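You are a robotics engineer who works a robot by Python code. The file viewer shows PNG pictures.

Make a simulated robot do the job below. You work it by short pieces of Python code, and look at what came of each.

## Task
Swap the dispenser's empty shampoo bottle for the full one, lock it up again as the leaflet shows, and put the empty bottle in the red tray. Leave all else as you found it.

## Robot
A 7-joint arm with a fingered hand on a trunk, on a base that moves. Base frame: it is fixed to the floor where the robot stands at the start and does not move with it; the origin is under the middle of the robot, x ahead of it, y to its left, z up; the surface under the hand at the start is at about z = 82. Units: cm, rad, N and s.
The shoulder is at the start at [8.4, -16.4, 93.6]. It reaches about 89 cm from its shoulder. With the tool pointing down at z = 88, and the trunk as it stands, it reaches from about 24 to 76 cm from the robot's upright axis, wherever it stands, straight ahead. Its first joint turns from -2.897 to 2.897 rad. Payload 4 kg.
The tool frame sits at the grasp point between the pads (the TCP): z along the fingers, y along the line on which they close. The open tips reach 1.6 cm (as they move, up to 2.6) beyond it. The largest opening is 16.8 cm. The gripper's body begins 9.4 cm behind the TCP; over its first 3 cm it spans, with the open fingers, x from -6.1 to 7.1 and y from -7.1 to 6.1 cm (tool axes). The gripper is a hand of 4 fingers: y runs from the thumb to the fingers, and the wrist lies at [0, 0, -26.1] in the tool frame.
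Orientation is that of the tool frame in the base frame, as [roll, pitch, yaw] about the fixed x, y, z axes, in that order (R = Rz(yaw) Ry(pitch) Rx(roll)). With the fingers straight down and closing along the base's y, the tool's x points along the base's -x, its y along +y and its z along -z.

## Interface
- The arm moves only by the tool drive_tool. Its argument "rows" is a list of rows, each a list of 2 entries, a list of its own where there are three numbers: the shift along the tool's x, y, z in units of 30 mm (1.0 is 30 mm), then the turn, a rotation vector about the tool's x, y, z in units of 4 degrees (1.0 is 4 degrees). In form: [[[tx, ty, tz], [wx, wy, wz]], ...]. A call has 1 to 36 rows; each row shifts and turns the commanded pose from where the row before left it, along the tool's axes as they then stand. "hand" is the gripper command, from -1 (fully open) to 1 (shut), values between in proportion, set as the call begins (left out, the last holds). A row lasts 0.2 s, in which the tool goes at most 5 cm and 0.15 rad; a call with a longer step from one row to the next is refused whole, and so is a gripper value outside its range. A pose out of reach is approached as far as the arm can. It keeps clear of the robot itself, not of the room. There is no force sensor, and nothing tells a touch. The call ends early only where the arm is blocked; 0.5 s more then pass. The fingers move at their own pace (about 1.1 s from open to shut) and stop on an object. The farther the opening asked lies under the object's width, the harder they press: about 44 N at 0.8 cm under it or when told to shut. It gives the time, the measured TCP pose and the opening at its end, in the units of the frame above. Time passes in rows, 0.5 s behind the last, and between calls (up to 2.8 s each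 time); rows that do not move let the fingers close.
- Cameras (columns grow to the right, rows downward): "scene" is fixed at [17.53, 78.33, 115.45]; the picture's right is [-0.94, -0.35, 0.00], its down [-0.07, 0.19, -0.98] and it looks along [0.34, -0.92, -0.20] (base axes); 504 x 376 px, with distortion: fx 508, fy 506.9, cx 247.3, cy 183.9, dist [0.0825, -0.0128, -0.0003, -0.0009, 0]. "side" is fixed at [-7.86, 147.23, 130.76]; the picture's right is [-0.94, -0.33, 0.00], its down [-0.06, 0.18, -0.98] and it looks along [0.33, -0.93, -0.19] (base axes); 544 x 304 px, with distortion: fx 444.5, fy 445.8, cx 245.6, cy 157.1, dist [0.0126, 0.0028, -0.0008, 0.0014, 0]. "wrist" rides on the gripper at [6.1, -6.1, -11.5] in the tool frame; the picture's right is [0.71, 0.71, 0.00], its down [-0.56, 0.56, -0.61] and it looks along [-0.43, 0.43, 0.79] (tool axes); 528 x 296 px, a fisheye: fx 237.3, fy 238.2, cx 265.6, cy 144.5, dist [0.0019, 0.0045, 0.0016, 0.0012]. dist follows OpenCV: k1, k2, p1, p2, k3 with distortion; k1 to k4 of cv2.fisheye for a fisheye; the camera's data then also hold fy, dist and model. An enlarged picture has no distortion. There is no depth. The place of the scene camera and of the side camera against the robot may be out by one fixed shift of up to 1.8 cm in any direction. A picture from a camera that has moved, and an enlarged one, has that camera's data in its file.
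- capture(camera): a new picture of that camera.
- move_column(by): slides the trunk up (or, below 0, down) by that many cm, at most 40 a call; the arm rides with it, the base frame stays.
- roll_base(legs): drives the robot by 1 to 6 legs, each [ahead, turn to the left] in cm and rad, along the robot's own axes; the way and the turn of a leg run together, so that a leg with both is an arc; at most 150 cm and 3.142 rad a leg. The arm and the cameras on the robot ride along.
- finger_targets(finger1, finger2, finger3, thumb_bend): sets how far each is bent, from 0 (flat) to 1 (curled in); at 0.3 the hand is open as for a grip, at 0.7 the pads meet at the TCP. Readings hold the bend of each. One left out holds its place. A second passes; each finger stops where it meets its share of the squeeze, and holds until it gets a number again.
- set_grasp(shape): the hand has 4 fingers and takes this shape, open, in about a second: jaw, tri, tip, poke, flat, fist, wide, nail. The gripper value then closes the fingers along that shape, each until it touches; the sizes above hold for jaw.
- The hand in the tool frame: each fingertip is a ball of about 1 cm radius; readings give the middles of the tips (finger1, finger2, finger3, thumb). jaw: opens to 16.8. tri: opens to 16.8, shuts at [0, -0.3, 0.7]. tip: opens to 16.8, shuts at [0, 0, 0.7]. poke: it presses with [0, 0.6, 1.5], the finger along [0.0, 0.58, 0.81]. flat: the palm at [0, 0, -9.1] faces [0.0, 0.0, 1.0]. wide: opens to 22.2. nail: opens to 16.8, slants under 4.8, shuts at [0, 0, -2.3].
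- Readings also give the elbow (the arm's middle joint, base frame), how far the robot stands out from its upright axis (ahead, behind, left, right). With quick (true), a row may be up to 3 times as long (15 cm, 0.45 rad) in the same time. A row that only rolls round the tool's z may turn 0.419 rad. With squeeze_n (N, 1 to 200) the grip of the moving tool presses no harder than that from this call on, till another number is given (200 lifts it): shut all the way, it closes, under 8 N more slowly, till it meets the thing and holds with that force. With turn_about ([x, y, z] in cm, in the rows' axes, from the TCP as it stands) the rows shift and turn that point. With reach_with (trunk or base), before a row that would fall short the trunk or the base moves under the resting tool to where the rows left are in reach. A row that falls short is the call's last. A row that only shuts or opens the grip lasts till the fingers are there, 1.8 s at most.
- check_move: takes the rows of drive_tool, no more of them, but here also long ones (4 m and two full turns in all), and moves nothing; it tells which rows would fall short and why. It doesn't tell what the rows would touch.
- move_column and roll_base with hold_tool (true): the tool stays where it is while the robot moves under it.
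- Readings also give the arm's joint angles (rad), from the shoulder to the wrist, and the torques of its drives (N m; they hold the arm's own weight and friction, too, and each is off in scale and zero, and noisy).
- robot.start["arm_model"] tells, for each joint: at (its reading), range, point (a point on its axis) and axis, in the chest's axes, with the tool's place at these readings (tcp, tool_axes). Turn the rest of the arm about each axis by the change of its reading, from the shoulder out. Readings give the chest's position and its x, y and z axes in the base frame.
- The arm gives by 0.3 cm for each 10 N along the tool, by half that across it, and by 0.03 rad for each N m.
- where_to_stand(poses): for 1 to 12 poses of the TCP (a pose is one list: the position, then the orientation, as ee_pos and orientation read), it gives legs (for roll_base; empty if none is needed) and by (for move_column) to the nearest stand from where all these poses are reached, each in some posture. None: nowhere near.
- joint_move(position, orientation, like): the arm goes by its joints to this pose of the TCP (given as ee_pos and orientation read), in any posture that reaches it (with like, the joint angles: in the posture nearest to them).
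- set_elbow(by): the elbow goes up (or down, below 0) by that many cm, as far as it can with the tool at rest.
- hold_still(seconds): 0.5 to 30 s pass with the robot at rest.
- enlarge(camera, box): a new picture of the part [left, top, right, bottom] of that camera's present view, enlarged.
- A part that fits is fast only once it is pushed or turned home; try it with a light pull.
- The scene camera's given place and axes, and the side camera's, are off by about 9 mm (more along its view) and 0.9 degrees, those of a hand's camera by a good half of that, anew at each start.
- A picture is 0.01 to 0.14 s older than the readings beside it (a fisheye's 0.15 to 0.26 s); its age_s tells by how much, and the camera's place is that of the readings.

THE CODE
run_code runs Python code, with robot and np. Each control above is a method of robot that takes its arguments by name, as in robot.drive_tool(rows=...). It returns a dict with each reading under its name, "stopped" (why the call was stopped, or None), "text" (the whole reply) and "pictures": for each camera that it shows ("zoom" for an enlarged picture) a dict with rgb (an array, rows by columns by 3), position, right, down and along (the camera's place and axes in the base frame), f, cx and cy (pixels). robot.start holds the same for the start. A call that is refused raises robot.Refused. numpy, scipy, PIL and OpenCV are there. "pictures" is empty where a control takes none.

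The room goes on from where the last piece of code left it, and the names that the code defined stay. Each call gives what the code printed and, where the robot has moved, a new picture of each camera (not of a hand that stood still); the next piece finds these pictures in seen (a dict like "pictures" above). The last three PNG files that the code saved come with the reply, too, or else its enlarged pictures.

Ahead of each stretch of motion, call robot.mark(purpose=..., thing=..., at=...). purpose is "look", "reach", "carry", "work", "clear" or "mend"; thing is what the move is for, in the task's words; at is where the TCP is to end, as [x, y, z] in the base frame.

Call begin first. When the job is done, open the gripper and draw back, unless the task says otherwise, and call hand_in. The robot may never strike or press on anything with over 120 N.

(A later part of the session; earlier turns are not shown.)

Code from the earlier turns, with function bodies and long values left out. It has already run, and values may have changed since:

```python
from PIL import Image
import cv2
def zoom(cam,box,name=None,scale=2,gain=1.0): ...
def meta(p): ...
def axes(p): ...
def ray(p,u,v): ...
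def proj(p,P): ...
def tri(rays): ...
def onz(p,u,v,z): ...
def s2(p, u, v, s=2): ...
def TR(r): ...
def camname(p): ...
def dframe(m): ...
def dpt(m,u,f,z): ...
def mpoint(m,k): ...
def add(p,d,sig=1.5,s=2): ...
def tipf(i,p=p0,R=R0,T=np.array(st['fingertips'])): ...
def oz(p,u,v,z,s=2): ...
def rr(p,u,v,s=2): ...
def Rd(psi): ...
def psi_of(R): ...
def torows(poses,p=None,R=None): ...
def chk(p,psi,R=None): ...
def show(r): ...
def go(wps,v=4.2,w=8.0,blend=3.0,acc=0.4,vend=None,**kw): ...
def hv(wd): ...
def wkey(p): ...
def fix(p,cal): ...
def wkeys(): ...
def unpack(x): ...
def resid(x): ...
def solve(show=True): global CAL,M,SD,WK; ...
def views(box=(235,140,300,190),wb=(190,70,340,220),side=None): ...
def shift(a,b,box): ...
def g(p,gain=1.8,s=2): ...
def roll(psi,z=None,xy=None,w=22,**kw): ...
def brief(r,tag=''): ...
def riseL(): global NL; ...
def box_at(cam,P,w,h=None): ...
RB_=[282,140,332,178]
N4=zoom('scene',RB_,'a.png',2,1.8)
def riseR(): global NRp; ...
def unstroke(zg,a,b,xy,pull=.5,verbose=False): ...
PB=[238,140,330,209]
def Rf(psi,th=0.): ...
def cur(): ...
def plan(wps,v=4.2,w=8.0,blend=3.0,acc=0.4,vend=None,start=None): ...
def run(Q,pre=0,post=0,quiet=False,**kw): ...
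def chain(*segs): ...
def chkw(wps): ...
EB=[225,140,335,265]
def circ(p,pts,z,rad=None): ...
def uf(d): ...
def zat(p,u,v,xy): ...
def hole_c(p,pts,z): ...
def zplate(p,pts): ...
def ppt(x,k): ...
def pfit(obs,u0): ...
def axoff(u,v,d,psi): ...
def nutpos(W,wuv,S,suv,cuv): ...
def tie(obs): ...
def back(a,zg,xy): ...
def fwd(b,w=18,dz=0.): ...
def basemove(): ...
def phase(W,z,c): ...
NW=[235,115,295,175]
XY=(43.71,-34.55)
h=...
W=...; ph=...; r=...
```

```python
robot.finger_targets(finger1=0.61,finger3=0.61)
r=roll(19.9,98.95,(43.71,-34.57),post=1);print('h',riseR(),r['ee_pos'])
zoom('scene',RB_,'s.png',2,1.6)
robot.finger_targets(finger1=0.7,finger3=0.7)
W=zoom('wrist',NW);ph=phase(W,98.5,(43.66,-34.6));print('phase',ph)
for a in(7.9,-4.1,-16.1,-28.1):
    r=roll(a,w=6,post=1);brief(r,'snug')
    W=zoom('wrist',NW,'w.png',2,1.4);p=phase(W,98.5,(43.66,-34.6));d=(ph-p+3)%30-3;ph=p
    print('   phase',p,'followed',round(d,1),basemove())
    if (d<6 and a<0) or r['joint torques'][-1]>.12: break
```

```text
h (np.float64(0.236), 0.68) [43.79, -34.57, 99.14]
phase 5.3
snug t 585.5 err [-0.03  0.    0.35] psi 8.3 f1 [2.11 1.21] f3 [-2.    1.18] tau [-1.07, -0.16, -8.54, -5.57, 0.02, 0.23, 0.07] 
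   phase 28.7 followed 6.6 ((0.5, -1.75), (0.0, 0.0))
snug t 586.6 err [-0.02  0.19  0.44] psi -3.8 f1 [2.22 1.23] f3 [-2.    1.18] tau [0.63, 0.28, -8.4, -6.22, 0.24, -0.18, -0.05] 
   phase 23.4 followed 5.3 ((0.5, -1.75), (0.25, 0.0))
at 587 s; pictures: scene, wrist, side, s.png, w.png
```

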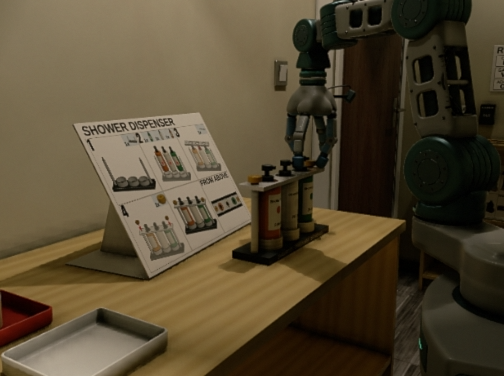

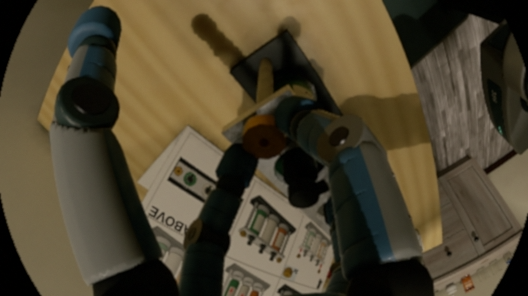

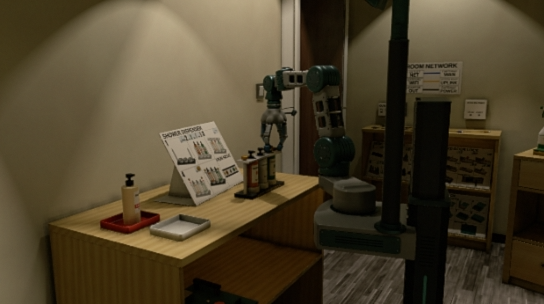

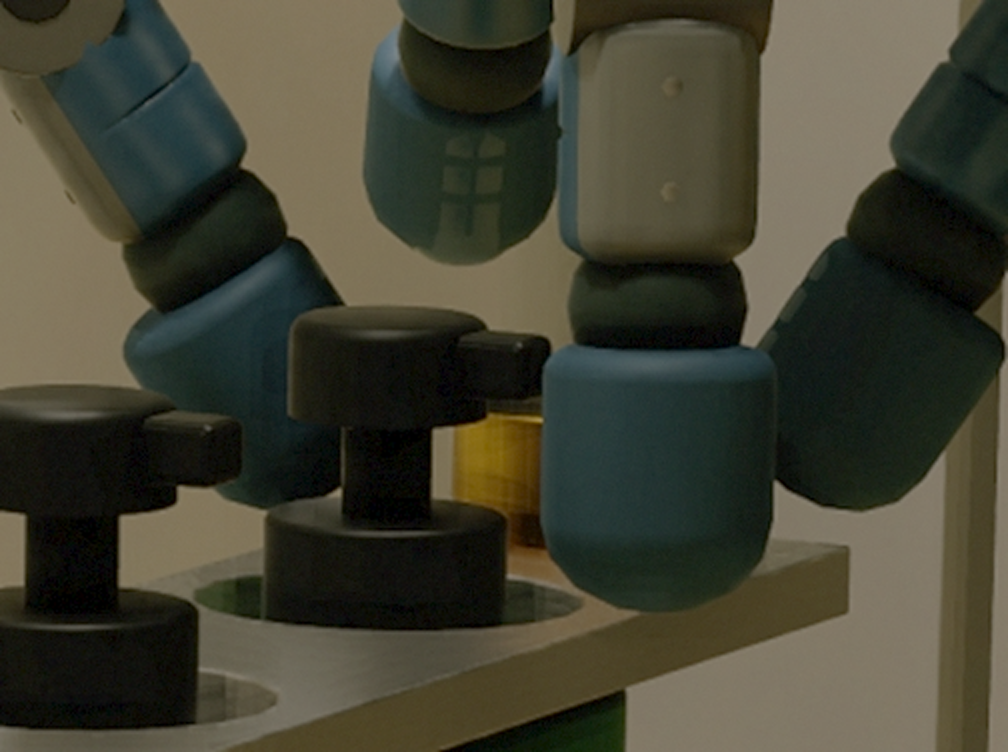

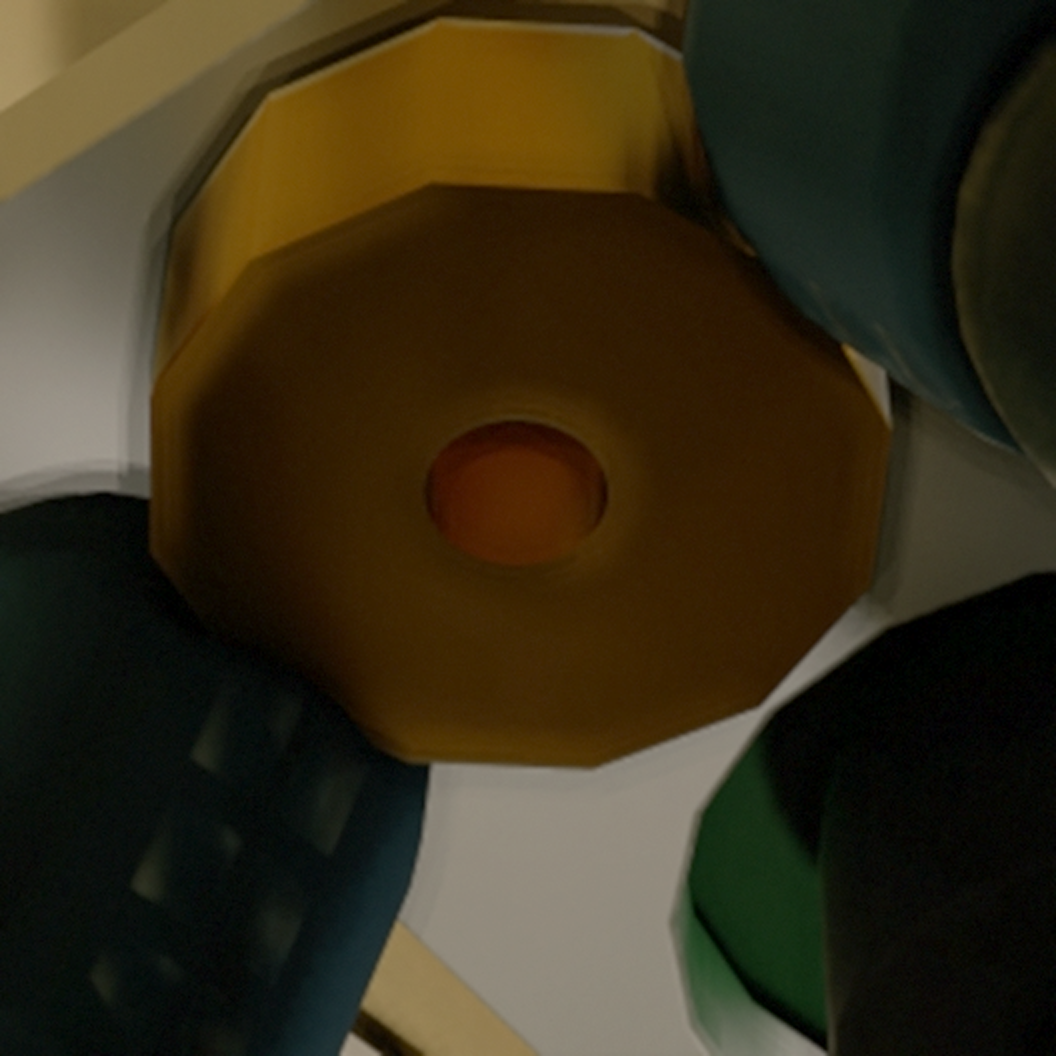

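```python
robot.mark(purpose='clear',thing='right thumb nut',at=[32.5,-24,108])
robot.finger_targets(finger1=0.6,finger3=0.6)
Q=plan([(43.71,-34.57,105,-4.1),(32.5,-24,108,0)],blend=2.5)
k=int(np.argmax(Q[:,2]>103.5))+1;print(k,len(Q))
r=run(Q[:k],quiet=True)
r=run(Q[k:],hand=-1,post=2,squeeze_n=200)
zoom('scene',EB,'e.png',2,1.6);zoom('scene',PB,'p.png',2,1.6);zoom('side',[90,160,220,245],'t.png',2,1.4)
```

```text
2 7
t 590.1 pos [32.51, -24.04, 108.29] psi -0.03 ori [-3.141, -0.002, 3.141] w 16.79 stopped None
  tips [[9.46, -0.03, 0.74], [-0.08, 9.36, 0.66], [-9.38, -0.05, 0.69], [0.02, -9.37, 0.72]] bend [0.3, 0.3, 0.3, 0.3]
  q [1.016, -0.503, -0.429, 1.864, -0.012, 1.707, -2.072] tau [-0.64, -0.55, -2.36, -6.86, -0.07, 0.12, -0.12] trunk [-50.0, 9.0]
  cmd [ 32.5 -24.  108.    0.    0. ] err [ 0.01 -0.04  0.29] rot err [-0.001  0.002 -0.001] rows 7
at 590 s; pictures: scene, wrist, side, e.png, p.png, t.png
```

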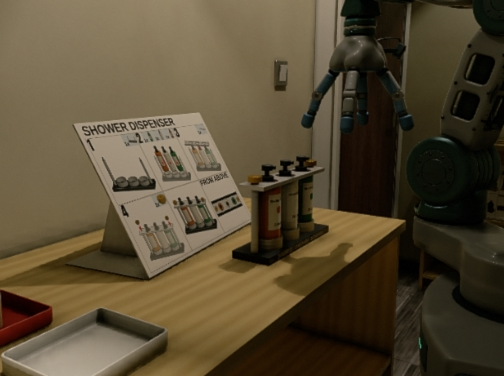

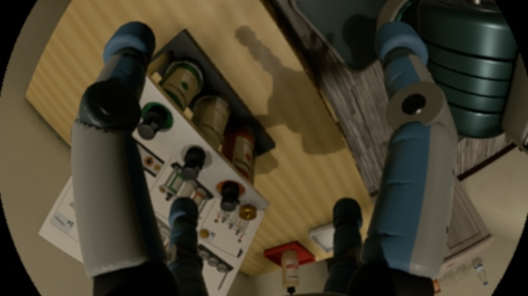

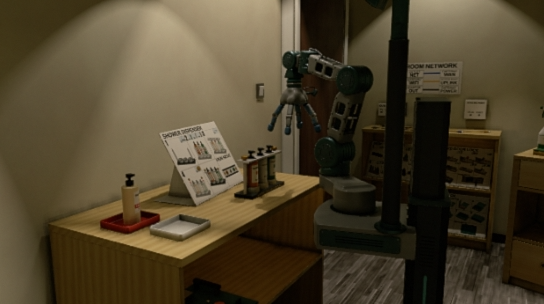

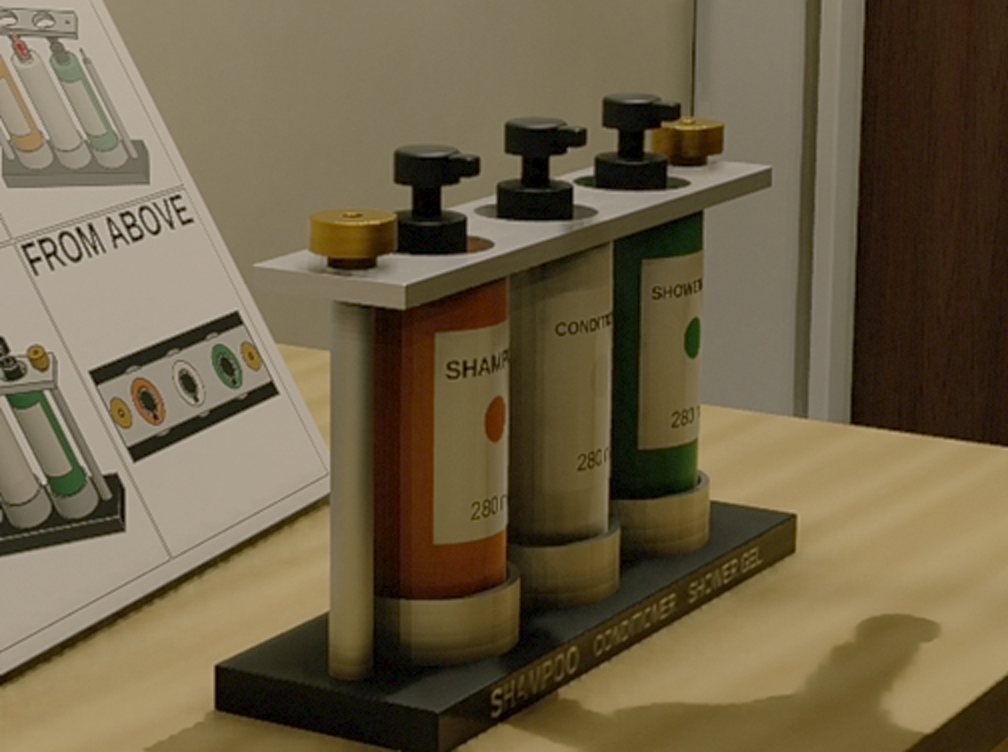

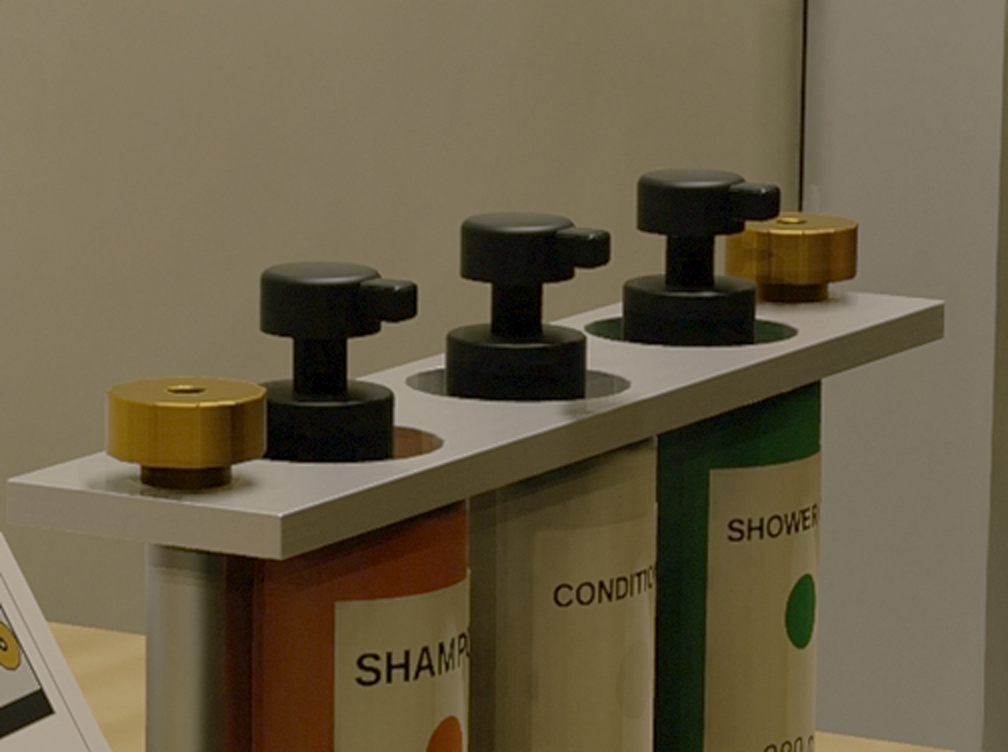

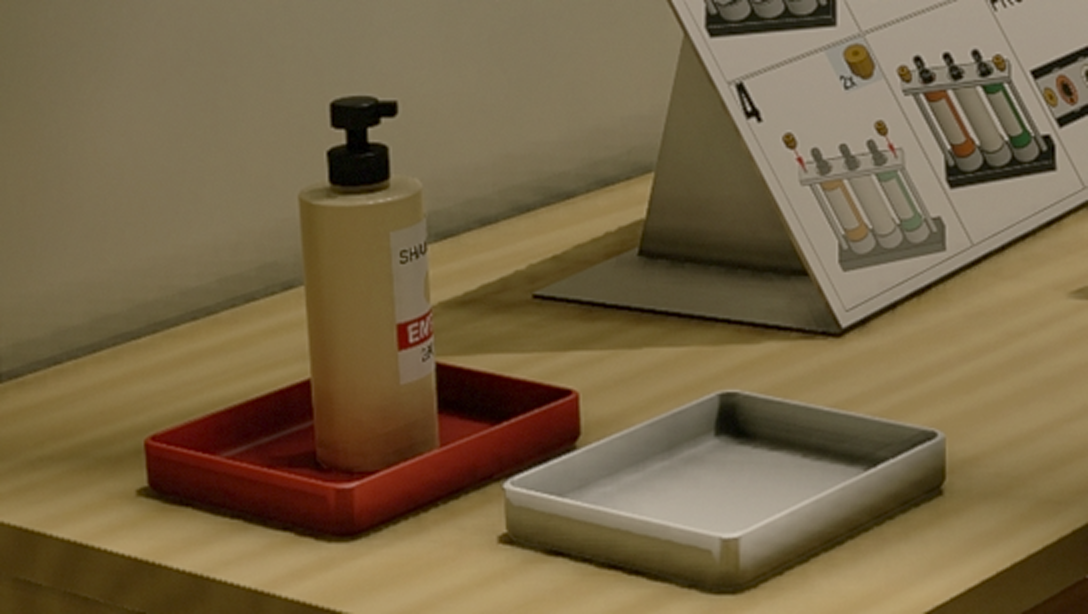

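```python
print('left',riseL(),'right',riseR(),'base',basemove())
a=robot.start['pictures'];
im=np.vstack([np.hstack([a['scene']['rgb'],seen['scene']['rgb']]),np.hstack([a['side']['rgb'][:,:504],seen['side']['rgb'][:,:504]])])
Image.fromarray(np.clip((im/255.)**(1/1.3)*255,0,255).astype(np.uint8)).save('cmp.png')
zoom('scene',[60,105,260,285],'leaf.png',2,1.5)
```

```text
left (np.float64(-0.031), 0.23) right (np.float64(-0.032), 0.88) base ((0.5, -1.75), (0.0, 0.0))
at 590 s; pictures: cmp.png, leaf.png
```

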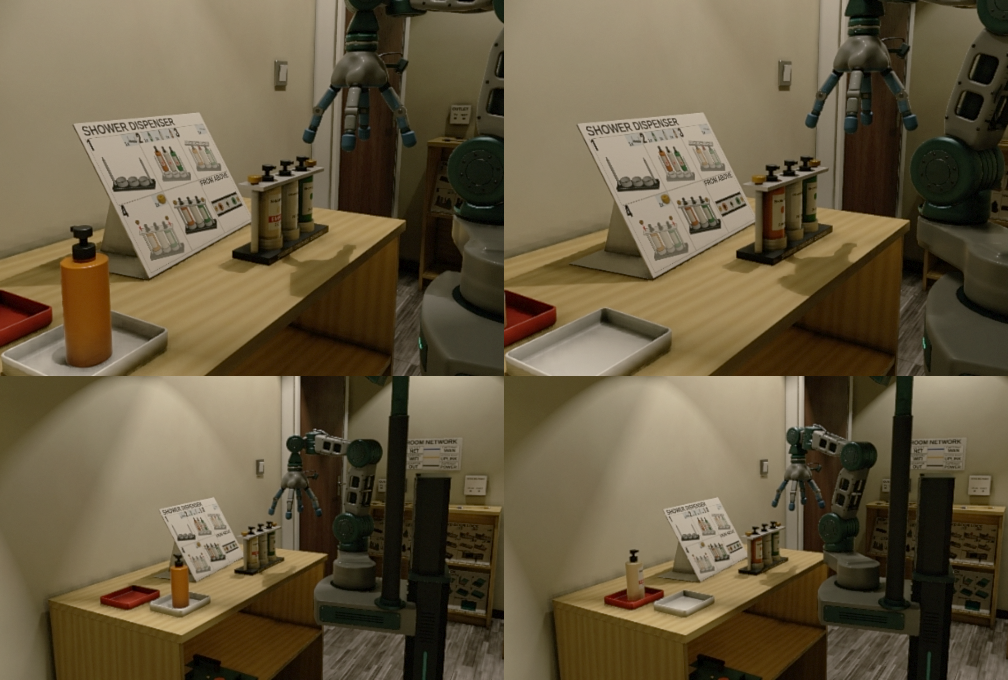

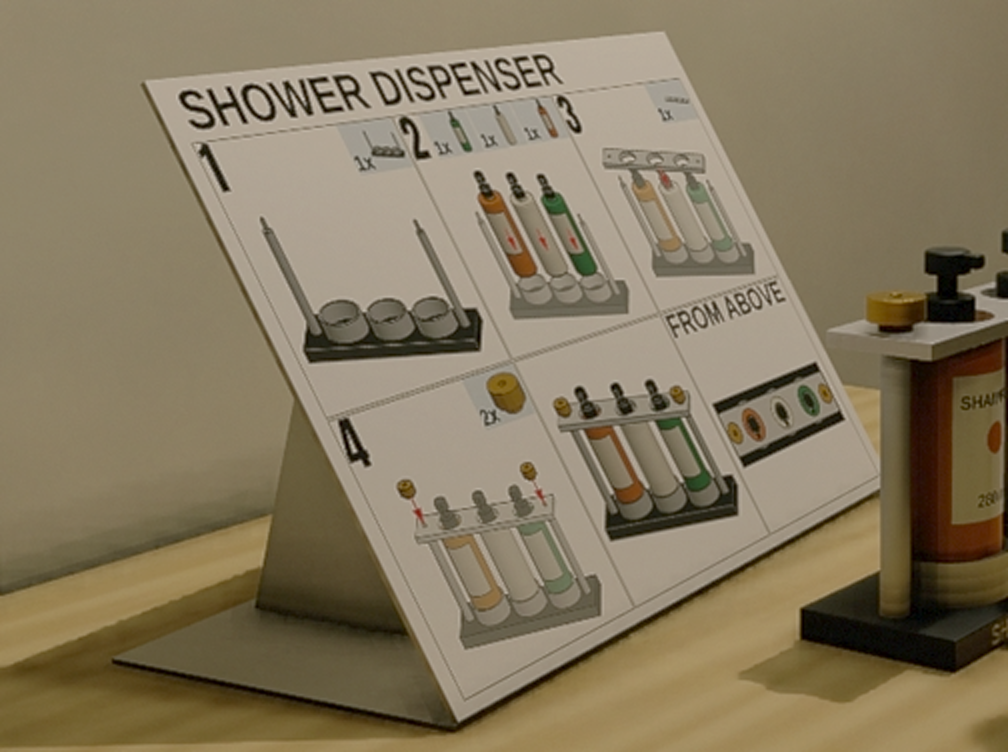

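Request:
hand_in()

```text
Handed in.
```

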